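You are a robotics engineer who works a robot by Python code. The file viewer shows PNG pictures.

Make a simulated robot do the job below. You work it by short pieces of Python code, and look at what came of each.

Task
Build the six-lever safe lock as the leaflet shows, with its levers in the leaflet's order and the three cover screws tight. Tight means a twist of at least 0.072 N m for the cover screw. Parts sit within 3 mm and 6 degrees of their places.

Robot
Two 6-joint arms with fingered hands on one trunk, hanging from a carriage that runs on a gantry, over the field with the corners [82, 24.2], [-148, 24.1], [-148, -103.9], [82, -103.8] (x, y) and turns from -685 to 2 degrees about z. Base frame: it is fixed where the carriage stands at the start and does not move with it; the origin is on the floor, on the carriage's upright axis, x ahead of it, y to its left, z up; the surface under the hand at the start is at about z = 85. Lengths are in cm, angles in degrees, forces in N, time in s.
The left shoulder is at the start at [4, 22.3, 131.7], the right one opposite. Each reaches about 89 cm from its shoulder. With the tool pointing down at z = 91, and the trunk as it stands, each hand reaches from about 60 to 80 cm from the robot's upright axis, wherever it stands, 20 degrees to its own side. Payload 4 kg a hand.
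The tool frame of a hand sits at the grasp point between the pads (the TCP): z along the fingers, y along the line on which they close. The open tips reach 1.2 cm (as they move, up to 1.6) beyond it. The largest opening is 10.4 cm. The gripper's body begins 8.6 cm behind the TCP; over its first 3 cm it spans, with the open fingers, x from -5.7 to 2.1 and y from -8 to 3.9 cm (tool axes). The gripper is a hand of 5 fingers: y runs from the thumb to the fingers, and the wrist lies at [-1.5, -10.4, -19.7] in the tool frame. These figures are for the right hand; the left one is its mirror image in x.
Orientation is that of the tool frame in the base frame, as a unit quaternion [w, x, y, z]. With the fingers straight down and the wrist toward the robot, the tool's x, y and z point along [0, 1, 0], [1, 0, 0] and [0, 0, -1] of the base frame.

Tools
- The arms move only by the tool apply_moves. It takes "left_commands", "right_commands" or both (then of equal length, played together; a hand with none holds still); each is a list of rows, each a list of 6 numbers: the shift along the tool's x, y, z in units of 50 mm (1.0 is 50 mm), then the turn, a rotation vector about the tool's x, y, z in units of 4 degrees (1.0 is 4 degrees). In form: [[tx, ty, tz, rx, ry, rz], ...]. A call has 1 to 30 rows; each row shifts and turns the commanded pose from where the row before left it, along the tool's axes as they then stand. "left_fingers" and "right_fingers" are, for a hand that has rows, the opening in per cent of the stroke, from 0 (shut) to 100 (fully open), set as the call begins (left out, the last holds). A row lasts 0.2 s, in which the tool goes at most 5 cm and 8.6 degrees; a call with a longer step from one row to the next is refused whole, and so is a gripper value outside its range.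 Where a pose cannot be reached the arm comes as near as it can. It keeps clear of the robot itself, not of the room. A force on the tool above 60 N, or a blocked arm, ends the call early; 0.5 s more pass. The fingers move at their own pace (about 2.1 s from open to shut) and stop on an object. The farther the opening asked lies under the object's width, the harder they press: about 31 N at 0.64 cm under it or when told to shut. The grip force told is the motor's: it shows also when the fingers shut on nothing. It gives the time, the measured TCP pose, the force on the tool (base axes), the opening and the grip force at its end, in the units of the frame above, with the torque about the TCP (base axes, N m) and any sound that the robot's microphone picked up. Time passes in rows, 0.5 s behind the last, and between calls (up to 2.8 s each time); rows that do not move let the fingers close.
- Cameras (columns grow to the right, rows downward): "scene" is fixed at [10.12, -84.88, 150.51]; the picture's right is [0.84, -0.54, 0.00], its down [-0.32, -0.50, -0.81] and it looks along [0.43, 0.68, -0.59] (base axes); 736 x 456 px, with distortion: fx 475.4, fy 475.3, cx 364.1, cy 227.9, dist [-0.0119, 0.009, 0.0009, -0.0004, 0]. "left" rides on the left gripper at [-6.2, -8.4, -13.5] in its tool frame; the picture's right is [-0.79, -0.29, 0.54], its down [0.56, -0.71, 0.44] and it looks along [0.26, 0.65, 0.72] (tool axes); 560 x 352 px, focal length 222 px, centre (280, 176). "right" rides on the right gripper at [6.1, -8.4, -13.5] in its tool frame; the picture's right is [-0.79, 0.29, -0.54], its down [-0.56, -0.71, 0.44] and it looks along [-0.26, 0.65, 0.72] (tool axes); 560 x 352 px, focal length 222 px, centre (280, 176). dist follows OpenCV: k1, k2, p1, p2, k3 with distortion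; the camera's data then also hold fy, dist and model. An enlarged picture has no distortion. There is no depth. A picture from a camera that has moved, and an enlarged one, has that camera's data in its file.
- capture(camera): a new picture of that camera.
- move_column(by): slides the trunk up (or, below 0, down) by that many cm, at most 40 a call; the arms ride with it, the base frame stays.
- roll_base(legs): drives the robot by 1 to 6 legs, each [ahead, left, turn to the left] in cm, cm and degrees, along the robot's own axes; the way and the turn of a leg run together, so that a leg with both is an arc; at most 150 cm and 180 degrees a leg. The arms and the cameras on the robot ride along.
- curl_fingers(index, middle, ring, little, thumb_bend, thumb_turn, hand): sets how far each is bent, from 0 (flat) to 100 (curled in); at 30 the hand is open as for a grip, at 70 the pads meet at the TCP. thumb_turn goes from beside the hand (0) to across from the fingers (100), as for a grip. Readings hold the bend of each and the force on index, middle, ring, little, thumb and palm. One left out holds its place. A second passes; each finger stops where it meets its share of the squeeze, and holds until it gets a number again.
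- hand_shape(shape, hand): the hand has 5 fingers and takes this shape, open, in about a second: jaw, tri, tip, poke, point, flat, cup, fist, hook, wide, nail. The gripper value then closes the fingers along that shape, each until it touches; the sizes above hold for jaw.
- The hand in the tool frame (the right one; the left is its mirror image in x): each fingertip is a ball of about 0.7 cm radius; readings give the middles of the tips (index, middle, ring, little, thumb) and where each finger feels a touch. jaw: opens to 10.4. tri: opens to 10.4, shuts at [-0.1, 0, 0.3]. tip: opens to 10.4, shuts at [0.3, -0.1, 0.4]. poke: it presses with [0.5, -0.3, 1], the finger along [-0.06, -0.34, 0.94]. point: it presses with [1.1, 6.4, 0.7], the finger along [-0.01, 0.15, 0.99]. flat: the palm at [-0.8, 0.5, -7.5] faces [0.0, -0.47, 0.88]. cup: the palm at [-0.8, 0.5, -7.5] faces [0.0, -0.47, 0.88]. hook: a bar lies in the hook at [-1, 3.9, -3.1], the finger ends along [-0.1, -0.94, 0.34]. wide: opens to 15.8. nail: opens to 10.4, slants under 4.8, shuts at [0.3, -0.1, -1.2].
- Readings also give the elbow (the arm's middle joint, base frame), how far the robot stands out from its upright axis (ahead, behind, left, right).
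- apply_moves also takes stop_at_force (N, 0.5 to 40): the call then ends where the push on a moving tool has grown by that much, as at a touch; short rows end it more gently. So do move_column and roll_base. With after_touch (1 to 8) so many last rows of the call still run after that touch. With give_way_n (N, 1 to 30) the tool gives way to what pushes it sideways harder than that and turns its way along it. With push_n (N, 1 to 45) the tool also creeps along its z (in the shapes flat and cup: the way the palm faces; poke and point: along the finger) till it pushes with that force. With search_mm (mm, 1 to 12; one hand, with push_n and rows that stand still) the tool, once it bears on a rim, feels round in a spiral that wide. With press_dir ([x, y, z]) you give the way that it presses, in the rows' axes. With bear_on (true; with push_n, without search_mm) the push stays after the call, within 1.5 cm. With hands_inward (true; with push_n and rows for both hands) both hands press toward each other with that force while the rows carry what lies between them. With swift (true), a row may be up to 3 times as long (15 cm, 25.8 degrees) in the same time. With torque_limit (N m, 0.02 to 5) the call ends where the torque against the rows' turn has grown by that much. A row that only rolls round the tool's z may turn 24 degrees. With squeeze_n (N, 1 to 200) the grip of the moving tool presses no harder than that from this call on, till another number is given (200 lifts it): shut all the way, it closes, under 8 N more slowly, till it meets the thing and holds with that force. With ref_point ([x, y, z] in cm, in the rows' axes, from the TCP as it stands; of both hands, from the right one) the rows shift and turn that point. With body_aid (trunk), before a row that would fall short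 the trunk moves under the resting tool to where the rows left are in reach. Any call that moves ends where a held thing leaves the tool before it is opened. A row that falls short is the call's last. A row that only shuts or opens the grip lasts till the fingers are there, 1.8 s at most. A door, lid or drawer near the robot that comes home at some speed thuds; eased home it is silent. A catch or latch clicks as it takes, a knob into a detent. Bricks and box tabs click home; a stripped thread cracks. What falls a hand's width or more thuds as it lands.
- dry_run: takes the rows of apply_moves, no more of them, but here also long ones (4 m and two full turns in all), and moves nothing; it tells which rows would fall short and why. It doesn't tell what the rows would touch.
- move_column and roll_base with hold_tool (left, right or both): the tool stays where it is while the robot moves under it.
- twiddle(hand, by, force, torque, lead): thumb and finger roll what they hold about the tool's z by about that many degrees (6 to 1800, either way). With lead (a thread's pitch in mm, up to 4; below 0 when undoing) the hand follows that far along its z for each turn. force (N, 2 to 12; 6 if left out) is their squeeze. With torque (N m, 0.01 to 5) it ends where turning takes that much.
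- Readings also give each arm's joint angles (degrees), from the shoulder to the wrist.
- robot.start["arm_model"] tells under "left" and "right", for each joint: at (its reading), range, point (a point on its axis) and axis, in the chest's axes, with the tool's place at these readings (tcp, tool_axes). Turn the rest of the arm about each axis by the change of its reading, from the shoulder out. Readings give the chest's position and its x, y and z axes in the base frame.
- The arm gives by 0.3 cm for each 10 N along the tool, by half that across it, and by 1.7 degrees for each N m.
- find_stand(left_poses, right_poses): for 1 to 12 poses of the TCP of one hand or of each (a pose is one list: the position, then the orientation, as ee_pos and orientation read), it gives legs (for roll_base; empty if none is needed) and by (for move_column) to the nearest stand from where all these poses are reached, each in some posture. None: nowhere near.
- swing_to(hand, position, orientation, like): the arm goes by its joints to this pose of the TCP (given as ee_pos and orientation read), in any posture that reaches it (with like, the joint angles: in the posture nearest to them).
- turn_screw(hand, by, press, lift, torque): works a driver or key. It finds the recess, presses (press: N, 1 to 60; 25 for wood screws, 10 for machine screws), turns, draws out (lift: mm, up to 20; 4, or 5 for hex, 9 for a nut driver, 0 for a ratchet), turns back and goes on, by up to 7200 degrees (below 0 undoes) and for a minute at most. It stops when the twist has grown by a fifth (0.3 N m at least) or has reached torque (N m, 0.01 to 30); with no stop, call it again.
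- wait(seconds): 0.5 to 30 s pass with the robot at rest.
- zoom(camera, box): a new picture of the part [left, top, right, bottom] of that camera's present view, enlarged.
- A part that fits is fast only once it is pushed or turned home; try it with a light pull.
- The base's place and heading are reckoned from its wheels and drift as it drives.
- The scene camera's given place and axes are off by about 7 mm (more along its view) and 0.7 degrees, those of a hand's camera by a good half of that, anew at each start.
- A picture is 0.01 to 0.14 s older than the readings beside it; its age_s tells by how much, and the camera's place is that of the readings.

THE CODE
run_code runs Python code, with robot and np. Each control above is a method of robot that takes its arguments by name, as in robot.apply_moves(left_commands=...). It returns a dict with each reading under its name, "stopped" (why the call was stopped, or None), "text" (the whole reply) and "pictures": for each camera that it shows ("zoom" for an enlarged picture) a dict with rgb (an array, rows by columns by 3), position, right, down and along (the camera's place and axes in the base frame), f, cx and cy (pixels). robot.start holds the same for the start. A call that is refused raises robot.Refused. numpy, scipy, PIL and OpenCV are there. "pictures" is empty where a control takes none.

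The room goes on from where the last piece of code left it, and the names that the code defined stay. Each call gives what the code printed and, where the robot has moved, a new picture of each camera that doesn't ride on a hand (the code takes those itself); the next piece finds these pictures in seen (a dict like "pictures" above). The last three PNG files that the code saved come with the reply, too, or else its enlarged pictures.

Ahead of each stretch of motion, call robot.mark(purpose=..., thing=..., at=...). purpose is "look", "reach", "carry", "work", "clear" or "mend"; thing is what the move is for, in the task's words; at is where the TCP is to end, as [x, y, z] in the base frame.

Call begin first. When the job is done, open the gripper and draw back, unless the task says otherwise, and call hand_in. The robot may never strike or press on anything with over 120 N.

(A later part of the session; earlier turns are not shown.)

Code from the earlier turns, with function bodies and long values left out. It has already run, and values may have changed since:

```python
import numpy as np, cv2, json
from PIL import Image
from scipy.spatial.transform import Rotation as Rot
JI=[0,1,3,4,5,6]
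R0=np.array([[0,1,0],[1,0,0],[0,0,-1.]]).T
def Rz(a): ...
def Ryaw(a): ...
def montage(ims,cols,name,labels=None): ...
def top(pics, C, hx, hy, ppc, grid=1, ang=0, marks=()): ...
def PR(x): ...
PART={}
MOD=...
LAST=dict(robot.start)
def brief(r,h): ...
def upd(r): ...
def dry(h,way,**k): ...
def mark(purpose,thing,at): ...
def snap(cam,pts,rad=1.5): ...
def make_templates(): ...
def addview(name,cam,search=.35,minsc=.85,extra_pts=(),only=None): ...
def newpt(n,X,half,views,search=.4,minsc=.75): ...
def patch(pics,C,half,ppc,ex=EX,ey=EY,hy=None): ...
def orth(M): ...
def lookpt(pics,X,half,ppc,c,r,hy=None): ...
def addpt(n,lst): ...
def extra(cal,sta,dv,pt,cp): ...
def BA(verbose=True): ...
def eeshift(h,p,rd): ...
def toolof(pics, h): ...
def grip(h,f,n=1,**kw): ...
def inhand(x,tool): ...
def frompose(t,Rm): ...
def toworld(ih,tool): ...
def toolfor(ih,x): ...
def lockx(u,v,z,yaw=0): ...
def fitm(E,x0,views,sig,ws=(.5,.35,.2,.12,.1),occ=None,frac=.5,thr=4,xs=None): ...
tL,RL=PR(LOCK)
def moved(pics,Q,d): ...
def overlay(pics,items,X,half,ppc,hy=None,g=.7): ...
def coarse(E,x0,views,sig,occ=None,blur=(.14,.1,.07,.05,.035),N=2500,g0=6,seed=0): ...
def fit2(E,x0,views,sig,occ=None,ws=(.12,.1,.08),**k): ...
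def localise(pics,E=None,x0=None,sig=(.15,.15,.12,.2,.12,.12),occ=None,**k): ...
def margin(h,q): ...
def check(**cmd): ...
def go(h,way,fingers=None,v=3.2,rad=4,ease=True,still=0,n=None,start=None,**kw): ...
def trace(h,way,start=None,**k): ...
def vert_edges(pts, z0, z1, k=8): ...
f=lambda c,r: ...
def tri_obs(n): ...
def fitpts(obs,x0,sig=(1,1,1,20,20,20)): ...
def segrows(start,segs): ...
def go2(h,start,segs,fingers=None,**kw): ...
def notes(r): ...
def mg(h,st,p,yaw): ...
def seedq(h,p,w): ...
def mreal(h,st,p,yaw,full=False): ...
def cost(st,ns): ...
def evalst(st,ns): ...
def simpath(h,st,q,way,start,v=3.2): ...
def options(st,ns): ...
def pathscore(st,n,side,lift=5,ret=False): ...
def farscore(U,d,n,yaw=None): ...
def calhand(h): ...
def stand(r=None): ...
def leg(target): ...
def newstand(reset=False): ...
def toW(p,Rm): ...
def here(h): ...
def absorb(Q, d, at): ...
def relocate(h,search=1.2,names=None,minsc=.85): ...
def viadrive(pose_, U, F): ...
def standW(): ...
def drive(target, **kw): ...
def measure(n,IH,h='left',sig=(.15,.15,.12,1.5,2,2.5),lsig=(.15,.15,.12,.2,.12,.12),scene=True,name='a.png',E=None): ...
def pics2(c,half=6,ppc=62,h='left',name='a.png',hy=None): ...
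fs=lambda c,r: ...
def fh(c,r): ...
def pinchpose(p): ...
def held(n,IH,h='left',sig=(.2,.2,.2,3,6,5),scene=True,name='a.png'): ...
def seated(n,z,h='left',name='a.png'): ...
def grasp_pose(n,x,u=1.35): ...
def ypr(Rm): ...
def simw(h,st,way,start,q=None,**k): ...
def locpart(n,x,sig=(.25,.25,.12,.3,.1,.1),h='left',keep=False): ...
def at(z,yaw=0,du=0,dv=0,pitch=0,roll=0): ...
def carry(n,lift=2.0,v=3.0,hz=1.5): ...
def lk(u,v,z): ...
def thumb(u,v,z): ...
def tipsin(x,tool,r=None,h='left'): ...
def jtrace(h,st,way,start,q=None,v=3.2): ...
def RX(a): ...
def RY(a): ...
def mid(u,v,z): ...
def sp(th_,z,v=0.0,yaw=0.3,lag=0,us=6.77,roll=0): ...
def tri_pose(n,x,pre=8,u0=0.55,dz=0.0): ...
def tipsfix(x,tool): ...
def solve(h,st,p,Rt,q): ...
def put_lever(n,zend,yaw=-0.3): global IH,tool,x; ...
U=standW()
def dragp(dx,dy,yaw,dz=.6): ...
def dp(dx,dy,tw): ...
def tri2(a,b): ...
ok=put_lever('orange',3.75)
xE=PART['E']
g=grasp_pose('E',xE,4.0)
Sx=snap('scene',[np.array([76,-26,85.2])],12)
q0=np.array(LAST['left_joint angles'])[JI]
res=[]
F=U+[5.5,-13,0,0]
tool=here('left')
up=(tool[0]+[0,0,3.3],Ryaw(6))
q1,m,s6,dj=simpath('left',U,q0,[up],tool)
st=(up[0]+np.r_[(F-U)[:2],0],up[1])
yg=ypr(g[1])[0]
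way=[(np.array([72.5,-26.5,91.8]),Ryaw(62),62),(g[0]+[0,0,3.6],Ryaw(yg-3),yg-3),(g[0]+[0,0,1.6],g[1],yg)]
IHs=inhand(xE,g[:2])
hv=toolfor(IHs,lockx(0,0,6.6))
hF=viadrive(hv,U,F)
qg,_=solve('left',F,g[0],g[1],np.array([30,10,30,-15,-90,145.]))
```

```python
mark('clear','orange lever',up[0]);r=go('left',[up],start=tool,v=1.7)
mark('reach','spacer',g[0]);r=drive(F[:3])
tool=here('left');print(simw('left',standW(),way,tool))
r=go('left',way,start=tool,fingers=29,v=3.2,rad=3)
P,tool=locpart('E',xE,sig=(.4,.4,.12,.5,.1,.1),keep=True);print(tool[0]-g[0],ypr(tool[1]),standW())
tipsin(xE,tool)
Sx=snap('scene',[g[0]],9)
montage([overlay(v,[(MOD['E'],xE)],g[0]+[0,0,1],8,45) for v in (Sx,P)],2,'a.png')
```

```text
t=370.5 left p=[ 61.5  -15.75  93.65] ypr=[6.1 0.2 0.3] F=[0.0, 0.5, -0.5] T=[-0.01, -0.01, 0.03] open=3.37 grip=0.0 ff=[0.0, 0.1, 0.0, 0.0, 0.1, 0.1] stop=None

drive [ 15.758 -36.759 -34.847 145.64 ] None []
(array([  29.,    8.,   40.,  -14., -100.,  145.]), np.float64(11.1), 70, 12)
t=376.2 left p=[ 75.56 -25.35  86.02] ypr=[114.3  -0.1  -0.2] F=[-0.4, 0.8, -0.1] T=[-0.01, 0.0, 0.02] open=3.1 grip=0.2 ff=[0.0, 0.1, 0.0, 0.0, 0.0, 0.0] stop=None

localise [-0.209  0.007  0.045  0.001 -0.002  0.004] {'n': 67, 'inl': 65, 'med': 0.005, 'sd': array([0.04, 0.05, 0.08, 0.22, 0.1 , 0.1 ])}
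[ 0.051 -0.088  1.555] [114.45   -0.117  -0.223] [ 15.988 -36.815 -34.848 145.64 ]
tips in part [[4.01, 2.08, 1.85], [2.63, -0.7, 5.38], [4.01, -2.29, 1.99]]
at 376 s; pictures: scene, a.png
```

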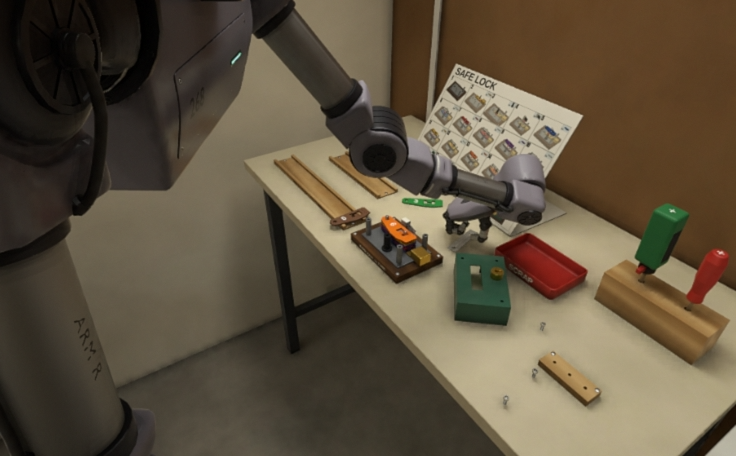

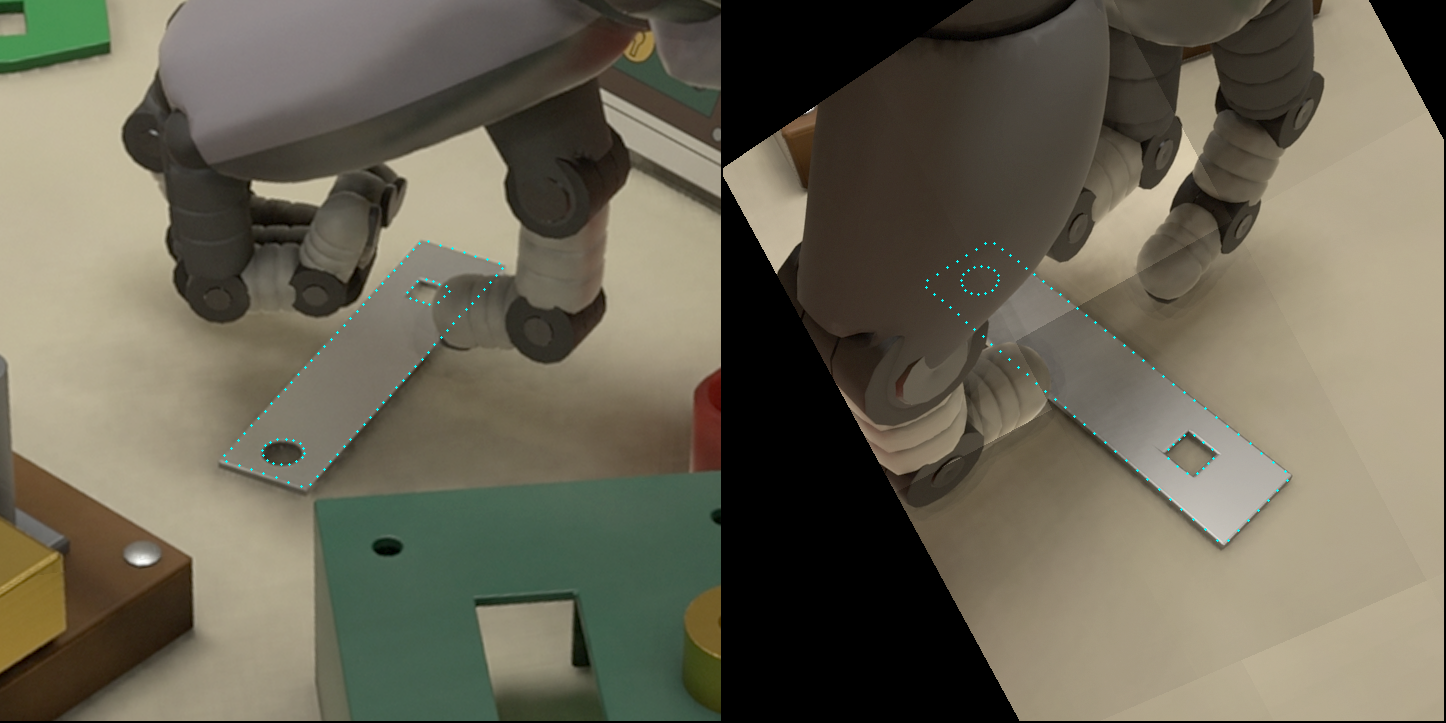

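```python
r=go2('left',tool,[(g[0]+[0,0,.6],g[1],2),(g[0]+[0,0,-.25],g[1],3)],stop_at_force=2.5)
P,tool=locpart('E',xE);print(tool[0]-g[0],ypr(tool[1]));tipsin(xE,tool)
if r['stopped'] and np.linalg.norm(tool[0]-g[0])<.25:
    mark('work','spacer',tool[0])
    r=grip('left',0,n=3,squeeze_n=5,push_n=1.5)
    tool=here('left');x,IH,tool=held('E',inhand(xE,tool),sig=(.2,.2,.2,3,4,5));tipsin(x,tool);print([l for l in LAST['text'].split('\n') if 'touch' in l])
```

```text
t=377.8 left p=[ 75.56 -25.27  84.48] ypr=[114.2   0.3   0.3] F=[-0.6, 0.1, 2.3] T=[0.0, -0.01, 0.03] open=3.01 grip=0.0 ff=[1.7, 0.1, 0.1, 0.1, 0.7, 0.0] stop=stopped in row 5 (left hand): the force on the tool changed by as much as was asked; the commanded pose now lies on the row's line, as far along as the tool got
stopped in row 5 (left hand): the force on the tool changed by as much as was asked; the commanded pose now lies on the row's line, as far along as the tool got
localise [ 0.092  0.132  0.029 -0.028  0.003  0.003] {'n': 65, 'inl': 64, 'med': 0.005, 'sd': array([0.04, 0.04, 0.08, 0.21, 0.1 , 0.1 ])}
[0.083 0.041 0.098] [114.334   0.166   0.218]
tips in part [[4.08, 2.2, 0.38], [2.73, -0.55, 3.93], [4.08, -2.25, 0.53]]
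t=378.9 left p=[ 75.47 -25.24  84.46] ypr=[114.4   0.3   0.3] F=[0.4, 0.3, 2.5] T=[0.02, -0.01, 0.02] open=1.57 grip=5.2 ff=[4.6, 0.1, 0.0, 0.1, 4.9, 0.1] stop=None
tips [[-0.64, 1.3, -1.2], [0.99, -0.38, -4.93], [2.58, -0.74, -5.65], [4.18, -1.0, -6.24], [0.01, -1.9, -1.32]]
world [ 72.18 -26.24  85.16  13.3   -0.37  -0.01] {'n': 151, 'inl': 119, 'med': 0.023, 'sd': array([0.01, 0.02, 0.02, 0.19, 0.17, 0.74])}
in hand [ 3.474  0.404 -0.793] [] [-101.1   -0.4    0.2]
tips in part [[3.87, 1.67, 0.37], [2.62, -0.28, 4.12], [3.85, -1.59, 0.5]]
['left_touch: [[-0.41, 0.9, -0.59], -, -, -, [-0.18, -1.41, -0.54]]']
at 379 s; pictures: scene, a.png
```

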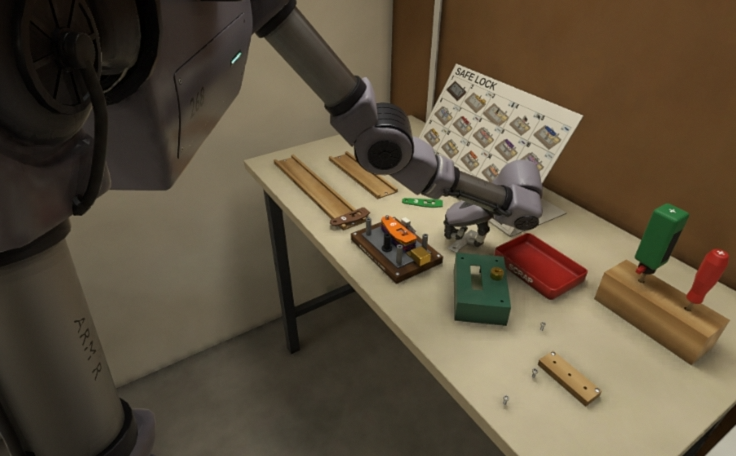

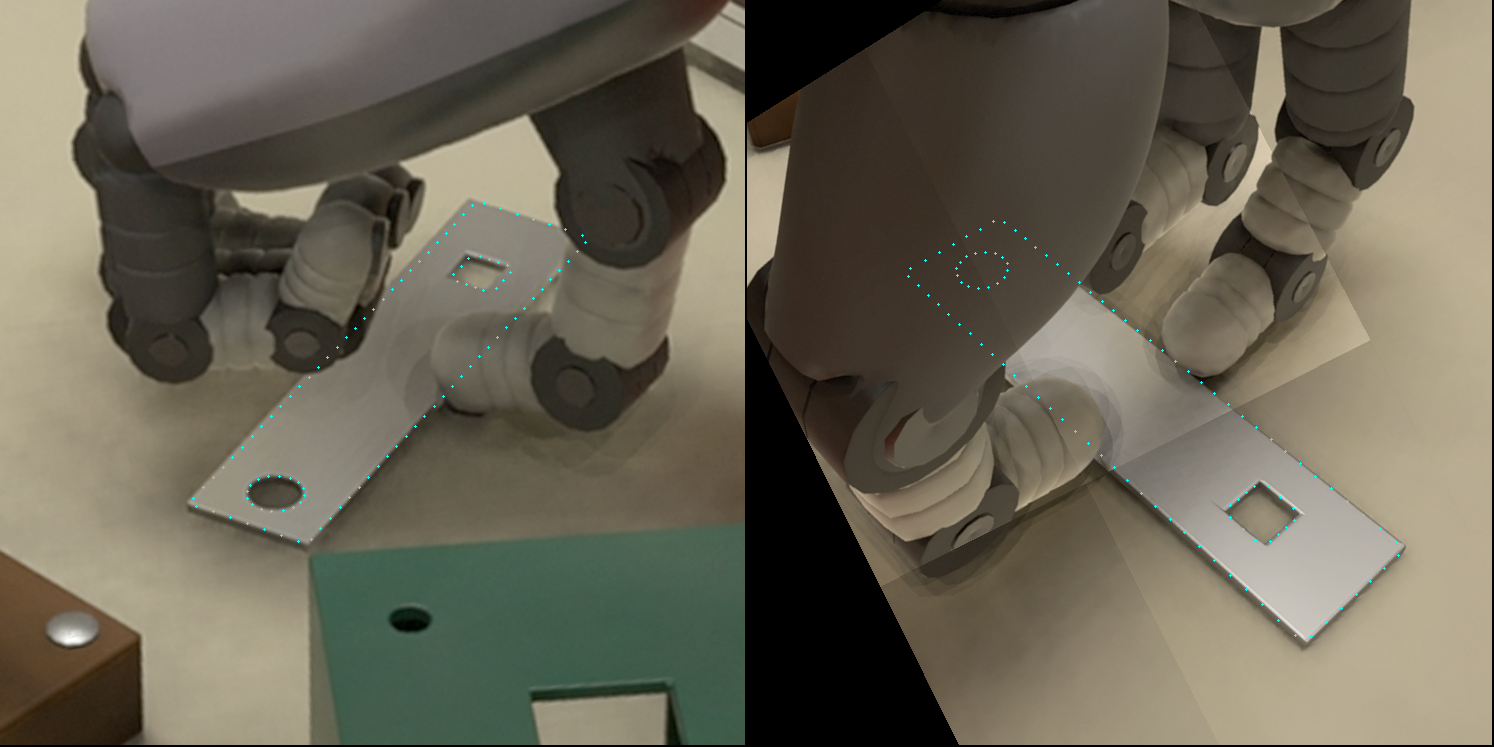

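```python
tool=here('left');l1=(tool[0]+[0,0,1.2],tool[1]);l2=(tool[0]+[0,0,3.2],Rz(-6)@tool[1])
mark('carry','spacer',l2[0])
r=go2('left',tool,[l1+(3,),l2+(3,)])
x,IH,tool=held('E',IH,sig=(.2,.2,.2,3,6,5));tipsin(x,tool);print([l for l in LAST['text'].split('\n') if 'touch' in l])
F=standW();hv=at(6.5);hF=viadrive(hv,U,F)
way=[(np.array([73.,-27.3,91.8]),Ryaw(66),66),hF+(ypr(hF[1])[0],)];print(hF[0],simw('left',F,way,tool))
```

```text
t=380.6 left p=[ 75.39 -25.06  87.67] ypr=[108.2  -0.1   0.3] F=[0.5, 0.3, -0.7] T=[0.0, 0.02, -0.01] open=1.44 grip=5.4 ff=[4.5, 0.0, 0.0, 0.0, 4.5, 0.0] stop=None
world [ 72.14 -25.81  88.25   8.92   0.59   1.52] {'n': 154, 'inl': 117, 'med': 0.021, 'sd': array([0.01, 0.02, 0.02, 0.2 , 0.18, 0.7 ])}
in hand [ 3.551  0.317 -0.573] [] [-99.3   0.2   1.4]
tips in part [[4.01, 1.5, 0.59], [2.59, -0.07, 5.12], [3.85, -1.59, 0.8]]
['left_touch: [[-0.24, 0.86, -0.57], -, -, -, [-0.01, -1.37, -0.52]]']
[ 67.45  -31.786  93.347] (array([-11.,  -0., 105., -26., -69.,  48.]), np.float64(9.5), 69, 8)
at 381 s; pictures: scene, a.png
```

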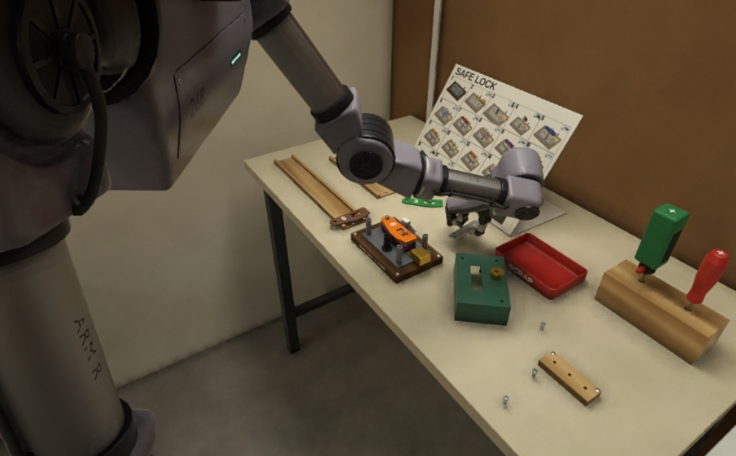

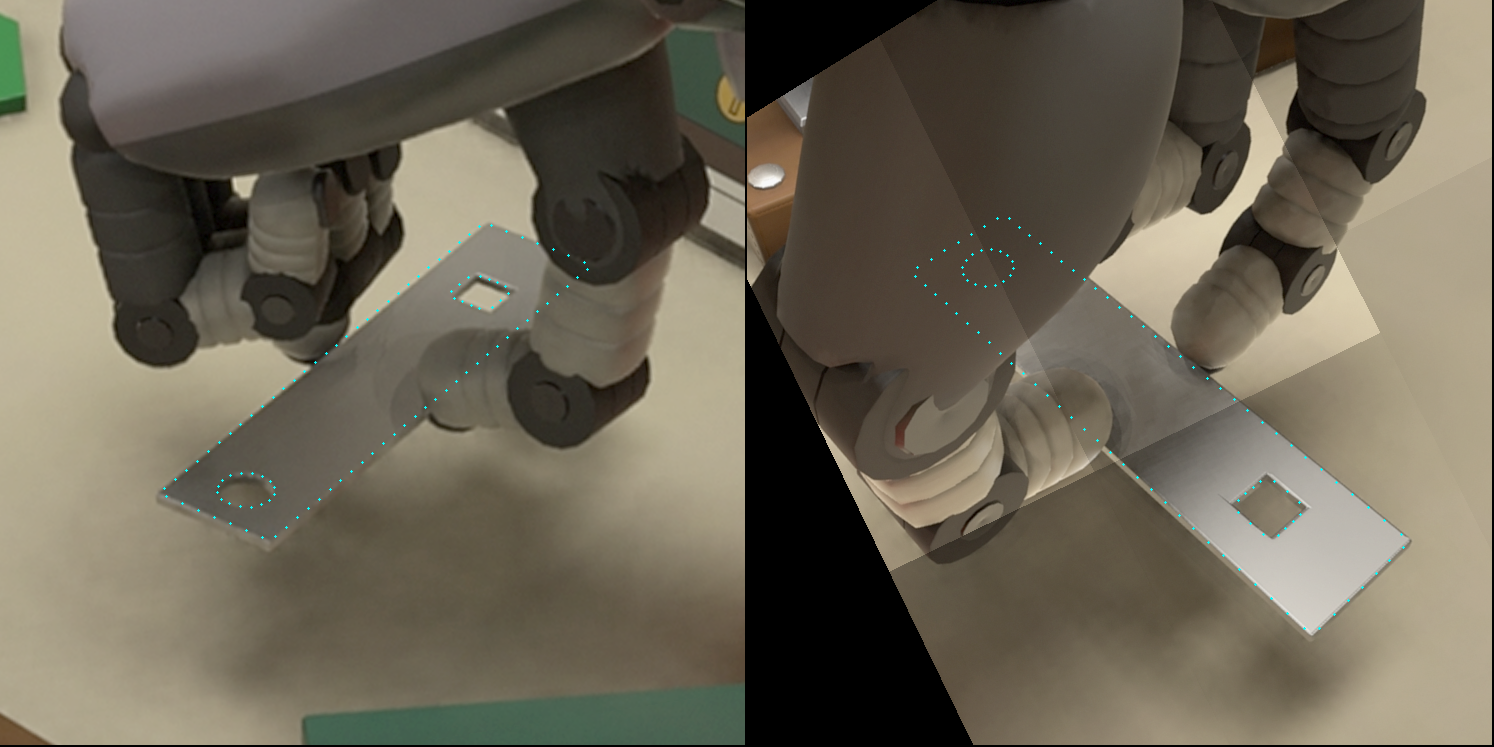

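```python
mark('carry','spacer',hv[0])
r=go('left',way,start=tool,v=2.8,rad=3)
r=drive(U[:3]);brief(r,'left')
x,tool,P,Sx=measure('E',IH,sig=(.3,.3,.25,2,3,4),lsig=(.4,.4,.12,.3,.12,.12));IH=inhand(x,tool);print(IH[0],Rot.from_matrix(R0@IH[1]).as_euler('ZYX',degrees=True).round(1))
```

```text
t=384.1 left p=[ 67.32 -31.88  93.42] ypr=[ 9.1  1.3 -0.5] F=[0.8, -0.6, -0.6] T=[0.01, 0.02, -0.01] open=1.44 grip=5.2 ff=[4.5, 0.0, 0.1, 0.0, 4.4, 0.0] stop=None

drive [ 10.212 -23.742 -34.848 145.73 ] None []
t=385.7 left p=[ 61.55 -18.93  93.42] ypr=[ 9.4  1.3 -0.5] F=[-0.4, 0.7, 0.0] T=[0.0, 0.02, 0.01] open=1.44 grip=5.0 ff=[4.3, 0.1, 0.0, 0.0, 4.4, 0.0] stop=None
localise [ 0.172  0.141 -0.181  0.101  0.016  0.063] {'n': 240, 'inl': 209, 'med': 0.011, 'sd': array([0.01, 0.01, 0.02, 0.07, 0.09, 0.09])}
hole [ 0.35 -0.11  6.61] stump hole [ 7.12 -0.12  6.65] ypr [-0.1 -0.3  1. ] {'n': 144, 'inl': 127, 'med': 0.01, 'sd': array([0.03, 0.02, 0.03, 0.28, 0.31, 0.54])}
[ 3.527  0.329 -0.662] [-99.7   0.5   2.1]
at 386 s; pictures: scene, a.png
```

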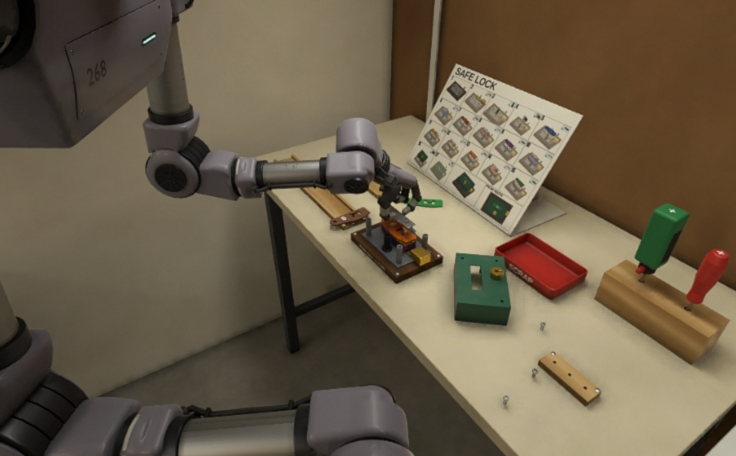

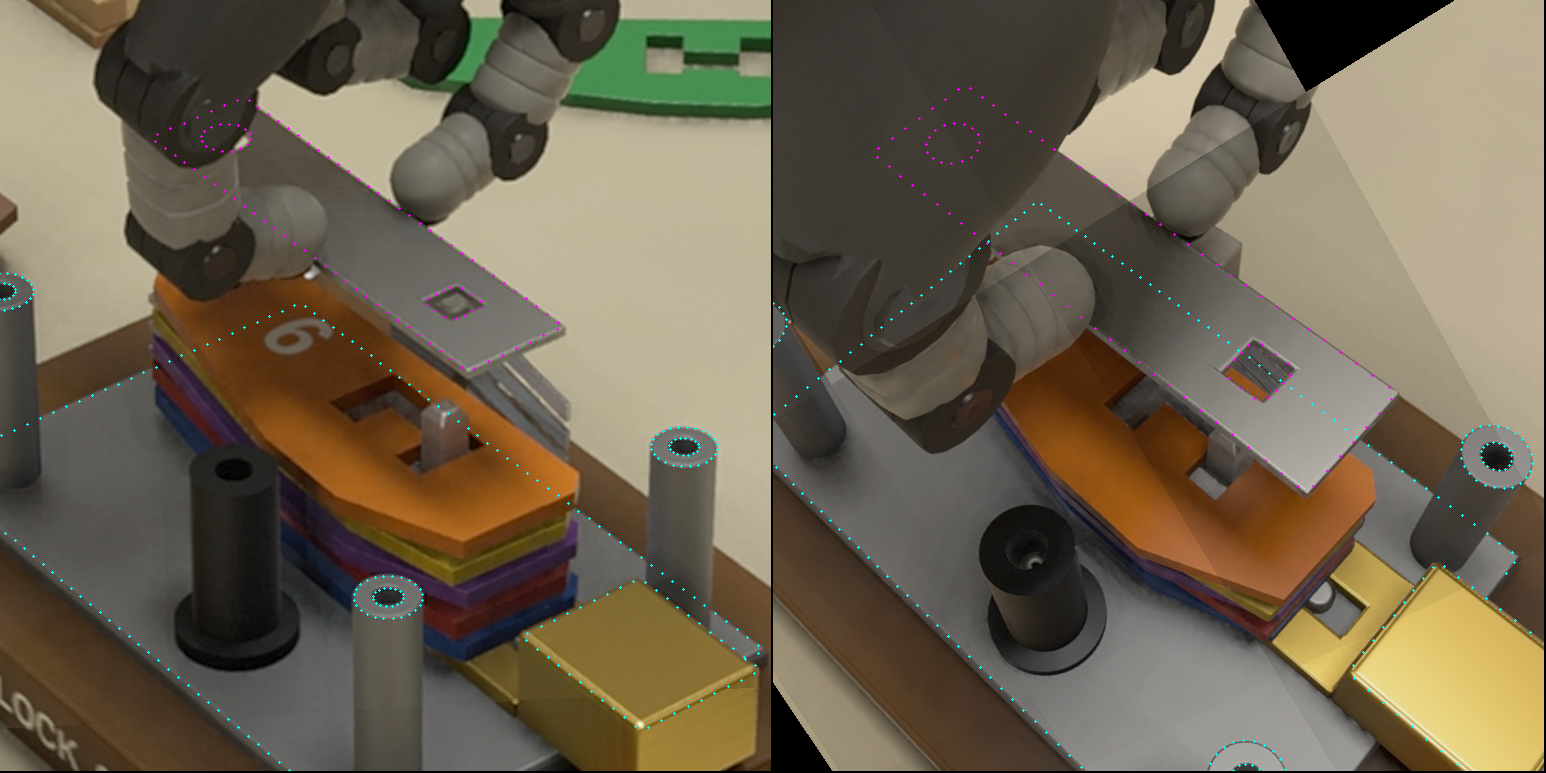

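```python
r=go2('left',tool,[at(5.1,yaw=.3,roll=1.5)+(3,),at(4.55,yaw=.3,roll=1.5)+(2,)],stop_at_force=2.5)
x,tool,P,Sx=measure('E',IH);IH=inhand(x,tool);print(IH[0],Rot.from_matrix(R0@IH[1]).as_euler('ZYX',degrees=True).round(1))
```

```text
t=387.3 left p=[ 61.68 -18.63  91.24] ypr=[ 9.8  0.9 -0.2] F=[-0.4, 0.3, 0.4] T=[0.03, 0.02, -0.01] open=1.44 grip=5.4 ff=[4.4, 0.0, 0.0, 0.0, 4.4, 0.1] stop=None
localise [-0.03   0.013 -0.096 -0.049  0.037  0.04 ] {'n': 225, 'inl': 196, 'med': 0.011, 'sd': array([0.01, 0.01, 0.02, 0.07, 0.09, 0.1 ])}
hole [-0.02 -0.04  4.48] stump hole [ 6.75 -0.    4.46] ypr [0.3 0.1 1.2] {'n': 140, 'inl': 132, 'med': 0.006, 'sd': array([0.03, 0.02, 0.03, 0.24, 0.26, 0.53])}
[ 3.528  0.364 -0.636] [-99.8   0.5   2.1]
at 387 s; pictures: scene, a.png
```

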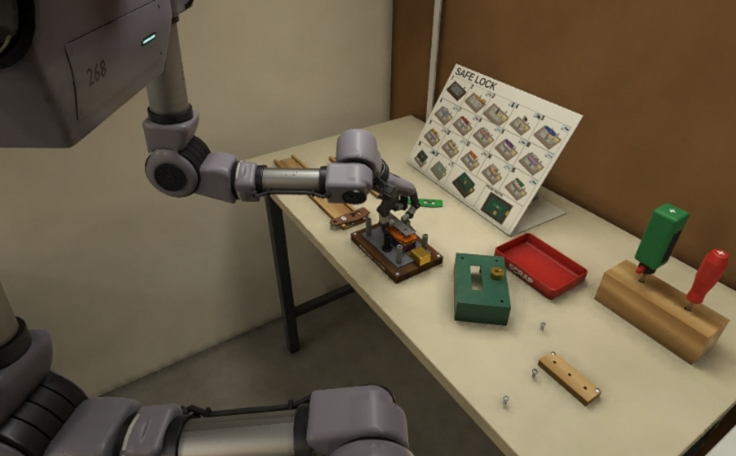

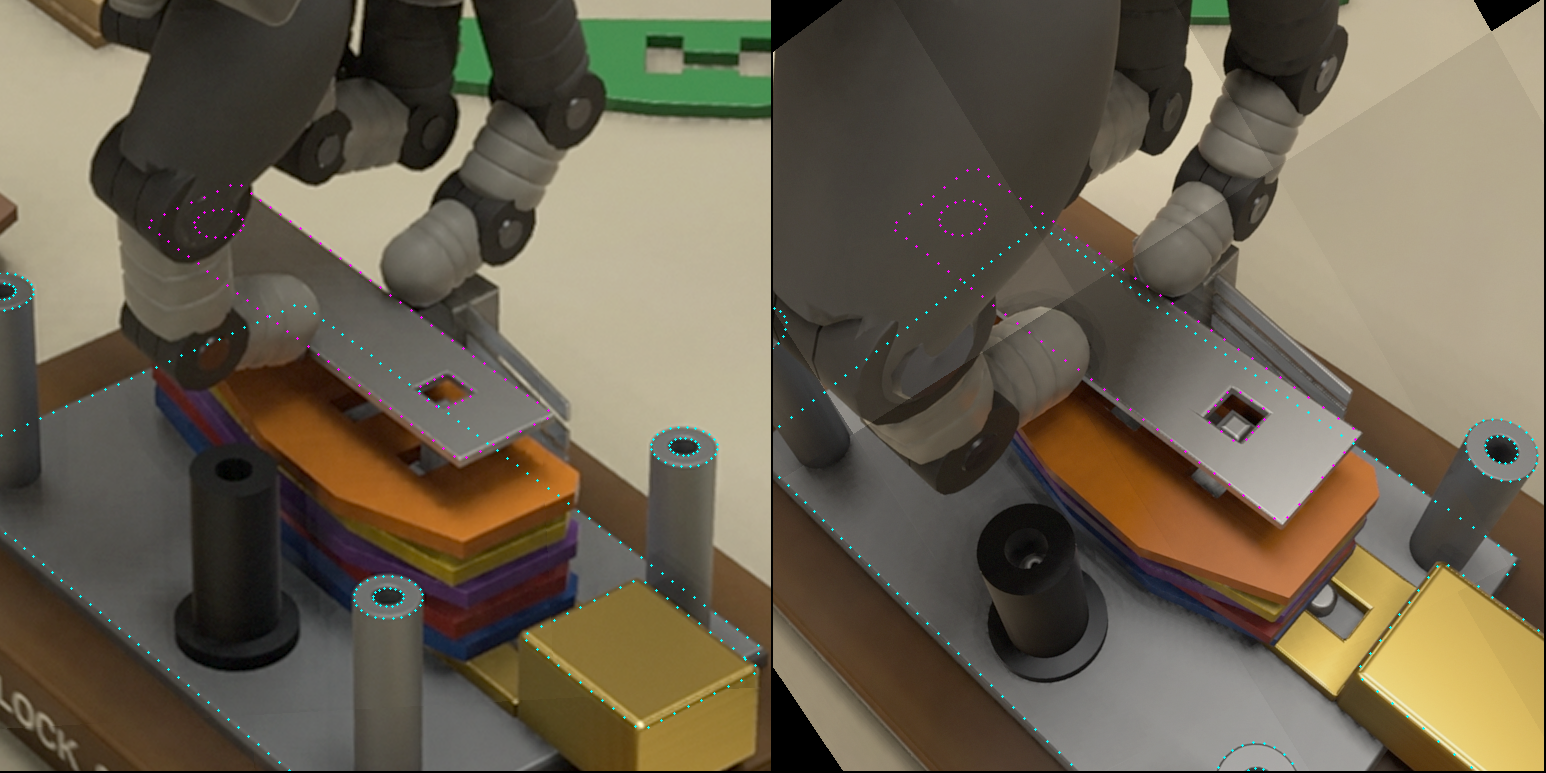

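```python
kw=dict(yaw=.3,roll=3.5,du=.02,dv=.0)
r=go2('left',tool,[at(3.83,pitch=-1.2,**kw)+(4,)],stop_at_force=2.0)
x,tool,P,Sx=measure('E',IH,sig=(.15,.15,.25,1.5,4,4),name='b.png');IH=inhand(x,tool)
t,Rm=PR(x);ho=(t-tL)@RL;sh=(t+Rm@[6.77,0,0]-tL)@RL
if ho[2]<4.0 and sh[2]<4.06:
    mark('clear','spacer',tool[0]);r=grip('left',21);x,tool=seated('E',3.5)
```

```text
t=388.6 left p=[ 61.72 -18.61  90.75] ypr=[ 9.8 -1.3 -2.2] F=[0.0, -0.5, -0.3] T=[0.0, -0.02, 0.02] open=1.43 grip=5.3 ff=[4.4, 0.0, 0.0, 0.0, 4.6, 0.0] stop=None
localise [-0.091 -0.015 -0.099 -0.037  0.064  0.033] {'n': 226, 'inl': 189, 'med': 0.012, 'sd': array([0.01, 0.01, 0.02, 0.07, 0.09, 0.1 ])}
hole [ 0.04 -0.05  3.91] stump hole [6.81 0.01 4.03] ypr [ 0.5 -1.   3.7] {'n': 147, 'inl': 137, 'med': 0.007, 'sd': array([0.03, 0.02, 0.03, 0.23, 0.23, 0.54])}
t=390.1 left p=[ 61.75 -18.62  90.79] ypr=[ 9.8 -1.3 -2.2] F=[-0.2, -0.9, 0.2] T=[-0.02, 0.05, 0.04] open=2.35 grip=0.0 ff=[0.0, 0.0, 0.0, 0.0, 0.0, 0.0] stop=None
tips [[-0.81, 1.82, -1.22], [0.96, -0.45, -5.0], [2.63, -0.63, -5.78], [4.23, -0.97, -6.34], [0.01, -1.9, -1.32]]
localise [ 0.128 -0.022 -0.205 -0.073  0.049  0.021] {'n': 256, 'inl': 221, 'med': 0.013, 'sd': array([0.01, 0.01, 0.02, 0.07, 0.09, 0.09])}
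want z 3.5 hole [ 0.02 -0.05  3.47] stump hole [6.78 0.05 3.4 ] ypr [0.9 0.6 0.9] {'n': 140, 'inl': 130, 'med': 0.01, 'sd': array([0.03, 0.02, 0.03, 0.23, 0.24, 0.53])}
at 390 s; pictures: scene, b.png, a.png
```

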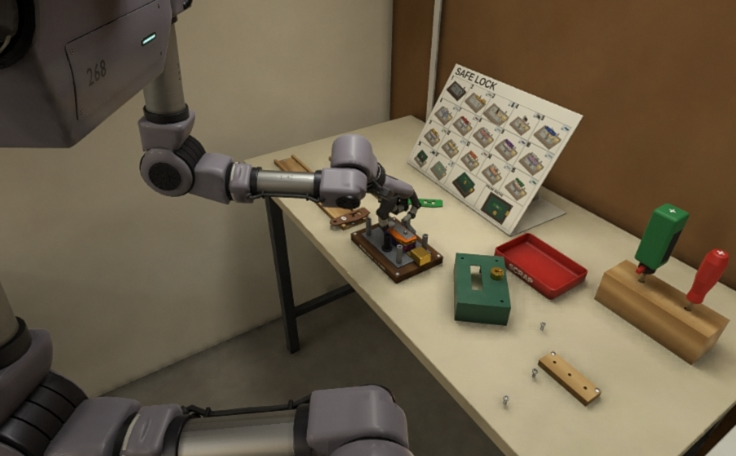

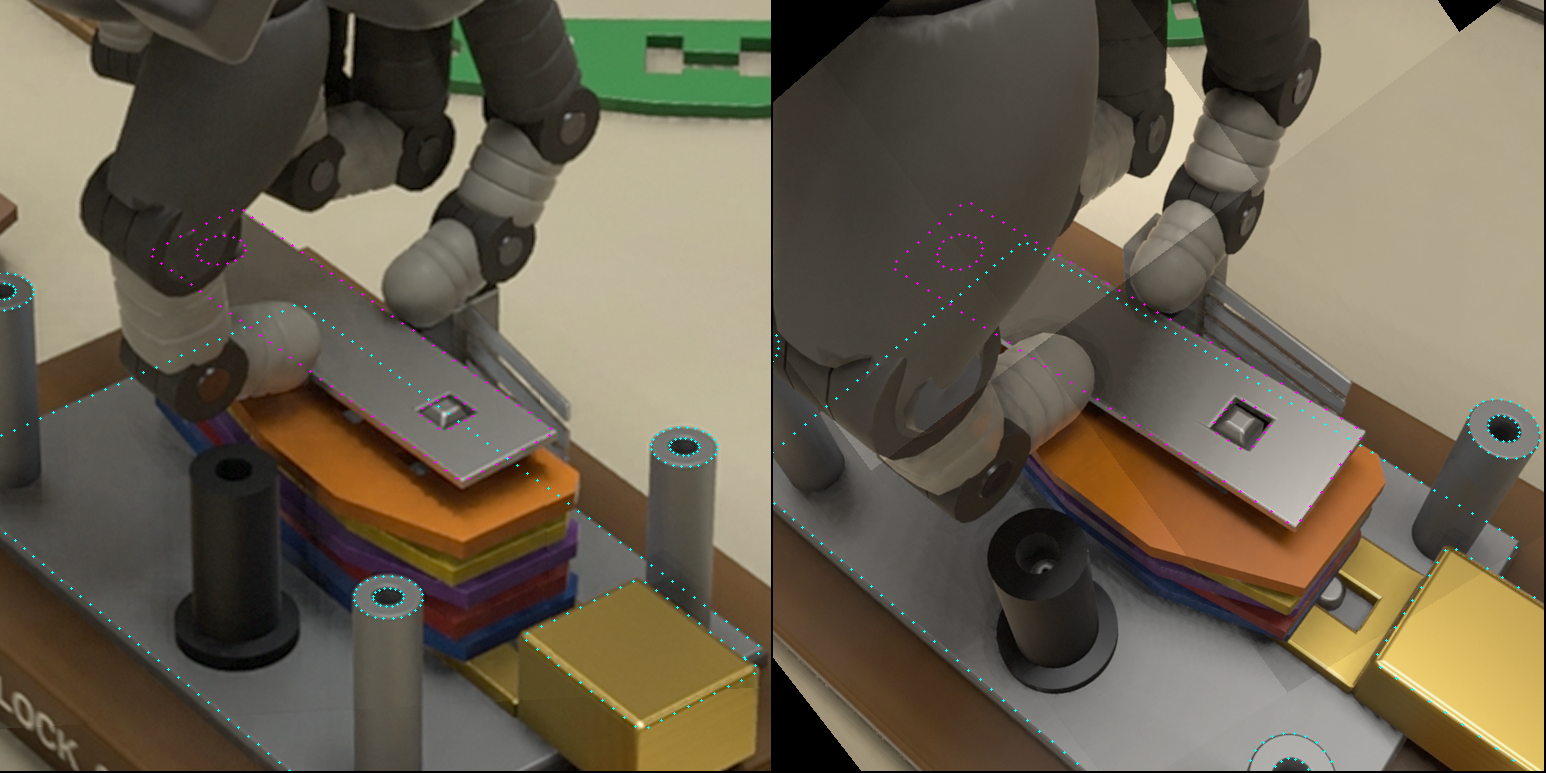

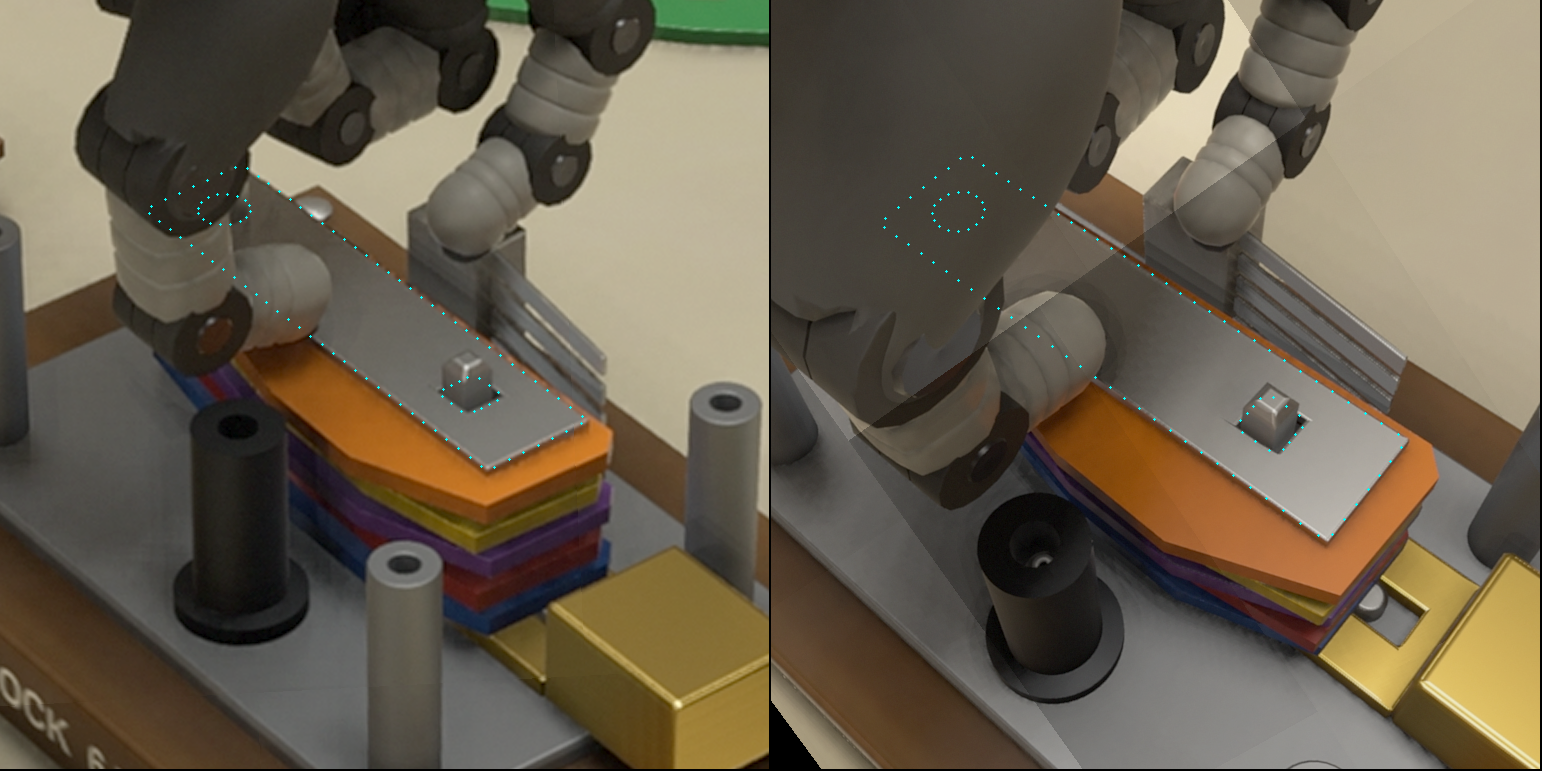

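```python
xG=PART['green'];g=grasp_pose('green',xG,1.3);print(g[0],ypr(g[1]),g[2])
yg=ypr(g[1])[0];tool=here('left')
way=[(tool[0]+[0.2,.3,2.6],Ryaw(11),11),(np.array([70.,-11,92.6]),Ryaw(34),34),(g[0]+[-.3,-.3,3.4],g[1],yg),(g[0]+[0,0,1.6],g[1],yg)]
print(simw('left',standW(),way+[g[:2]+(yg,)],tool))
mark('reach','green lever',g[0])
r=go('left',way,start=tool,fingers=37,v=3.0,rad=3)
P,tool=locpart('green',xG);print(tool[0]-g[0],ypr(tool[1]));tipsin(xG,tool)
Sx=snap('scene',[g[0]],9)
montage([overlay(v,[(MOD['green'],xG)],g[0]+[2,-2,1],8,45) for v in (Sx,P)],2,'a.png')
```

```text
[75.599 -5.457 84.365] [53.929 -0.014 -0.031] 2.716534389883738
(array([ 11.,  16.,  57., -23., -67.,  95.]), np.float64(11.2), 67, 10)
t=393.0 left p=[75.5  -5.32 86.  ] ypr=[54.  -0.1  0.3] F=[0.5, -0.9, 0.4] T=[0.02, 0.02, -0.01] open=3.81 grip=0.1 ff=[0.1, 0.1, 0.0, 0.1, 0.0, 0.1] stop=None

localise [-0.038 -0.096 -0.089 -0.132  0.008 -0.01 ] {'n': 101, 'inl': 98, 'med': 0.009, 'sd': array([0.01, 0.02, 0.03, 0.15, 0.1 , 0.1 ])}
[ 0.107 -0.004  1.615] [54.143 -0.179  0.233]
tips in part [[1.58, 2.62, 1.8], [0.02, -0.53, 5.31], [1.13, -2.73, 1.85]]
at 393 s; pictures: scene, a.png
```

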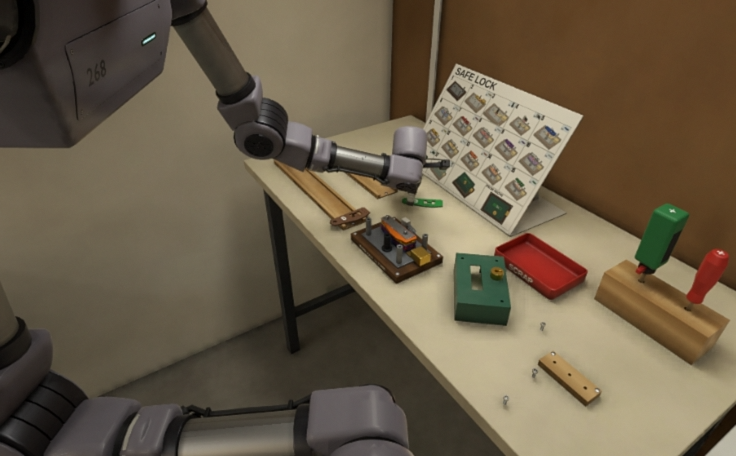

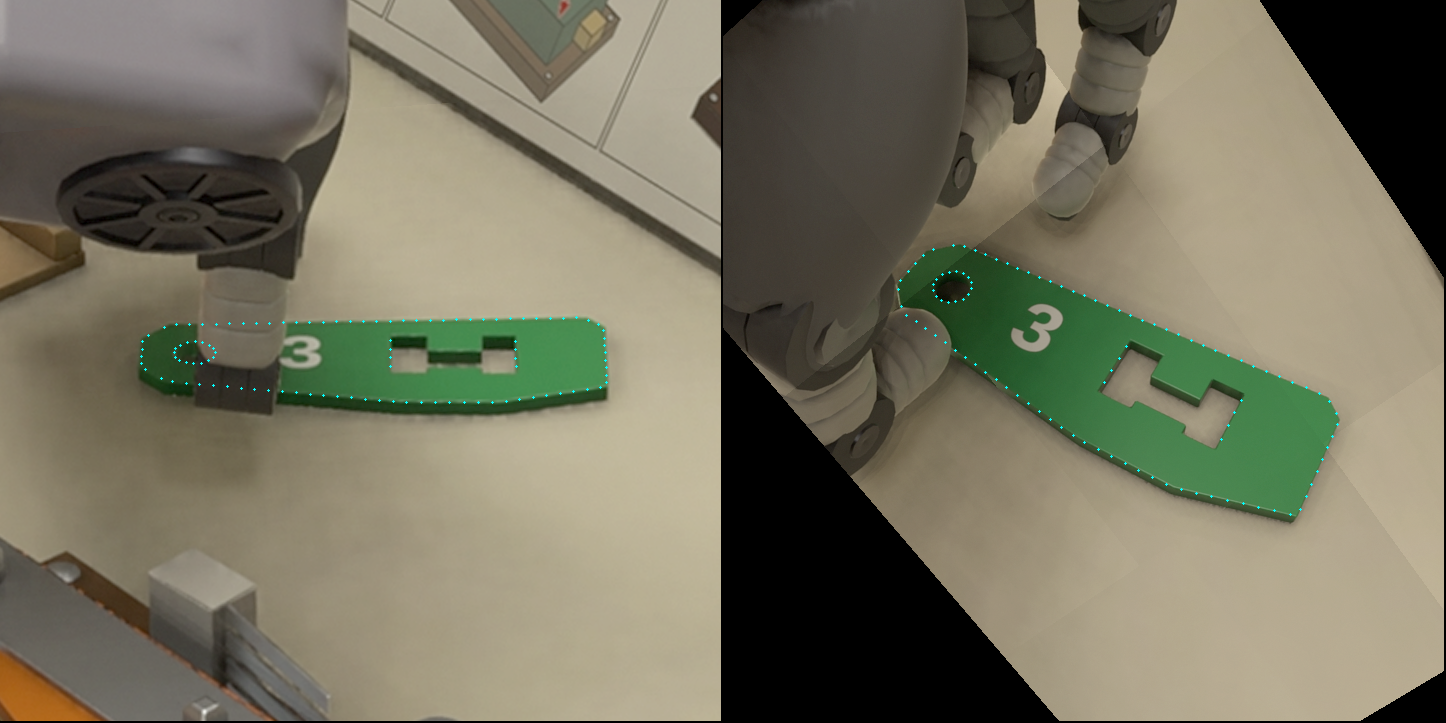

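```python
r=go2('left',tool,[(g[0]+[0,0,.6],g[1],2),(g[0]+[0,0,-.25],g[1],3)],stop_at_force=2.5)
P,tool=locpart('green',xG);print(tool[0]-g[0],ypr(tool[1]));tipsin(xG,tool)
if r['stopped'] and np.linalg.norm(tool[0]-g[0])<.28:
    mark('work','green lever',tool[0])
    r=grip('left',0,n=3,squeeze_n=6,push_n=3)
    tool=here('left');x,IH,tool=held('green',inhand(xG,tool),sig=(.2,.2,.2,3,4,5));tipsin(x,tool);print([l for l in LAST['text'].split('\n') if 'touch' in l])
```

```text
t=394.6 left p=[75.55 -5.45 84.57] ypr=[53.6 -0.1 -0.2] F=[-0.2, 0.1, 1.0] T=[0.0, -0.03, -0.01] open=3.81 grip=0.0 ff=[0.5, 0.0, 0.0, 0.0, 0.3, 0.0] stop=stopped in row 5 (left hand): the force on the tool changed by as much as was asked; the commanded pose now lies on the row's line, as far along as the tool got
stopped in row 5 (left hand): the force on the tool changed by as much as was asked; the commanded pose now lies on the row's line, as far along as the tool got
localise [-0.176 -0.047 -0.087 -0.039  0.    -0.012] {'n': 99, 'inl': 95, 'med': 0.008, 'sd': array([0.02, 0.02, 0.03, 0.15, 0.1 , 0.1 ])}
[0.088 0.063 0.144] [53.764 -0.195 -0.233]
tips in part [[1.44, 2.61, 0.32], [-0.08, -0.49, 3.83], [1.05, -2.7, 0.38]]
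t=396.5 left p=[75.62 -5.4  84.44] ypr=[53.6 -0.  -0.1] F=[-1.1, 0.2, 4.3] T=[-0.04, 0.04, 0.02] open=2.29 grip=6.2 ff=[5.1, 0.1, 0.1, 0.0, 6.4, 0.0] stop=None
tips [[-0.72, 1.62, -1.18], [1.06, -0.43, -5.58], [2.69, -0.72, -6.37], [4.18, -0.78, -6.8], [0.03, -2.06, -1.3]]
world [ 74.75  -5.14  85.38 -42.23  -1.21   5.54] {'n': 171, 'inl': 144, 'med': 0.017, 'sd': array([0.02, 0.02, 0.03, 0.31, 0.29, 0.3 ])}
in hand [ 0.898 -0.074 -0.977] [] [-96.   -1.    5.3]
tips in part [[1.43, 1.86, 0.01], [-0.04, 0.05, 4.62], [1.08, -1.85, 0.48]]
['left_touch: [[-0.74, 1.08, -0.79], -, -, -, [-0.29, -1.63, -0.8]]']
at 397 s; pictures: scene, a.png
```

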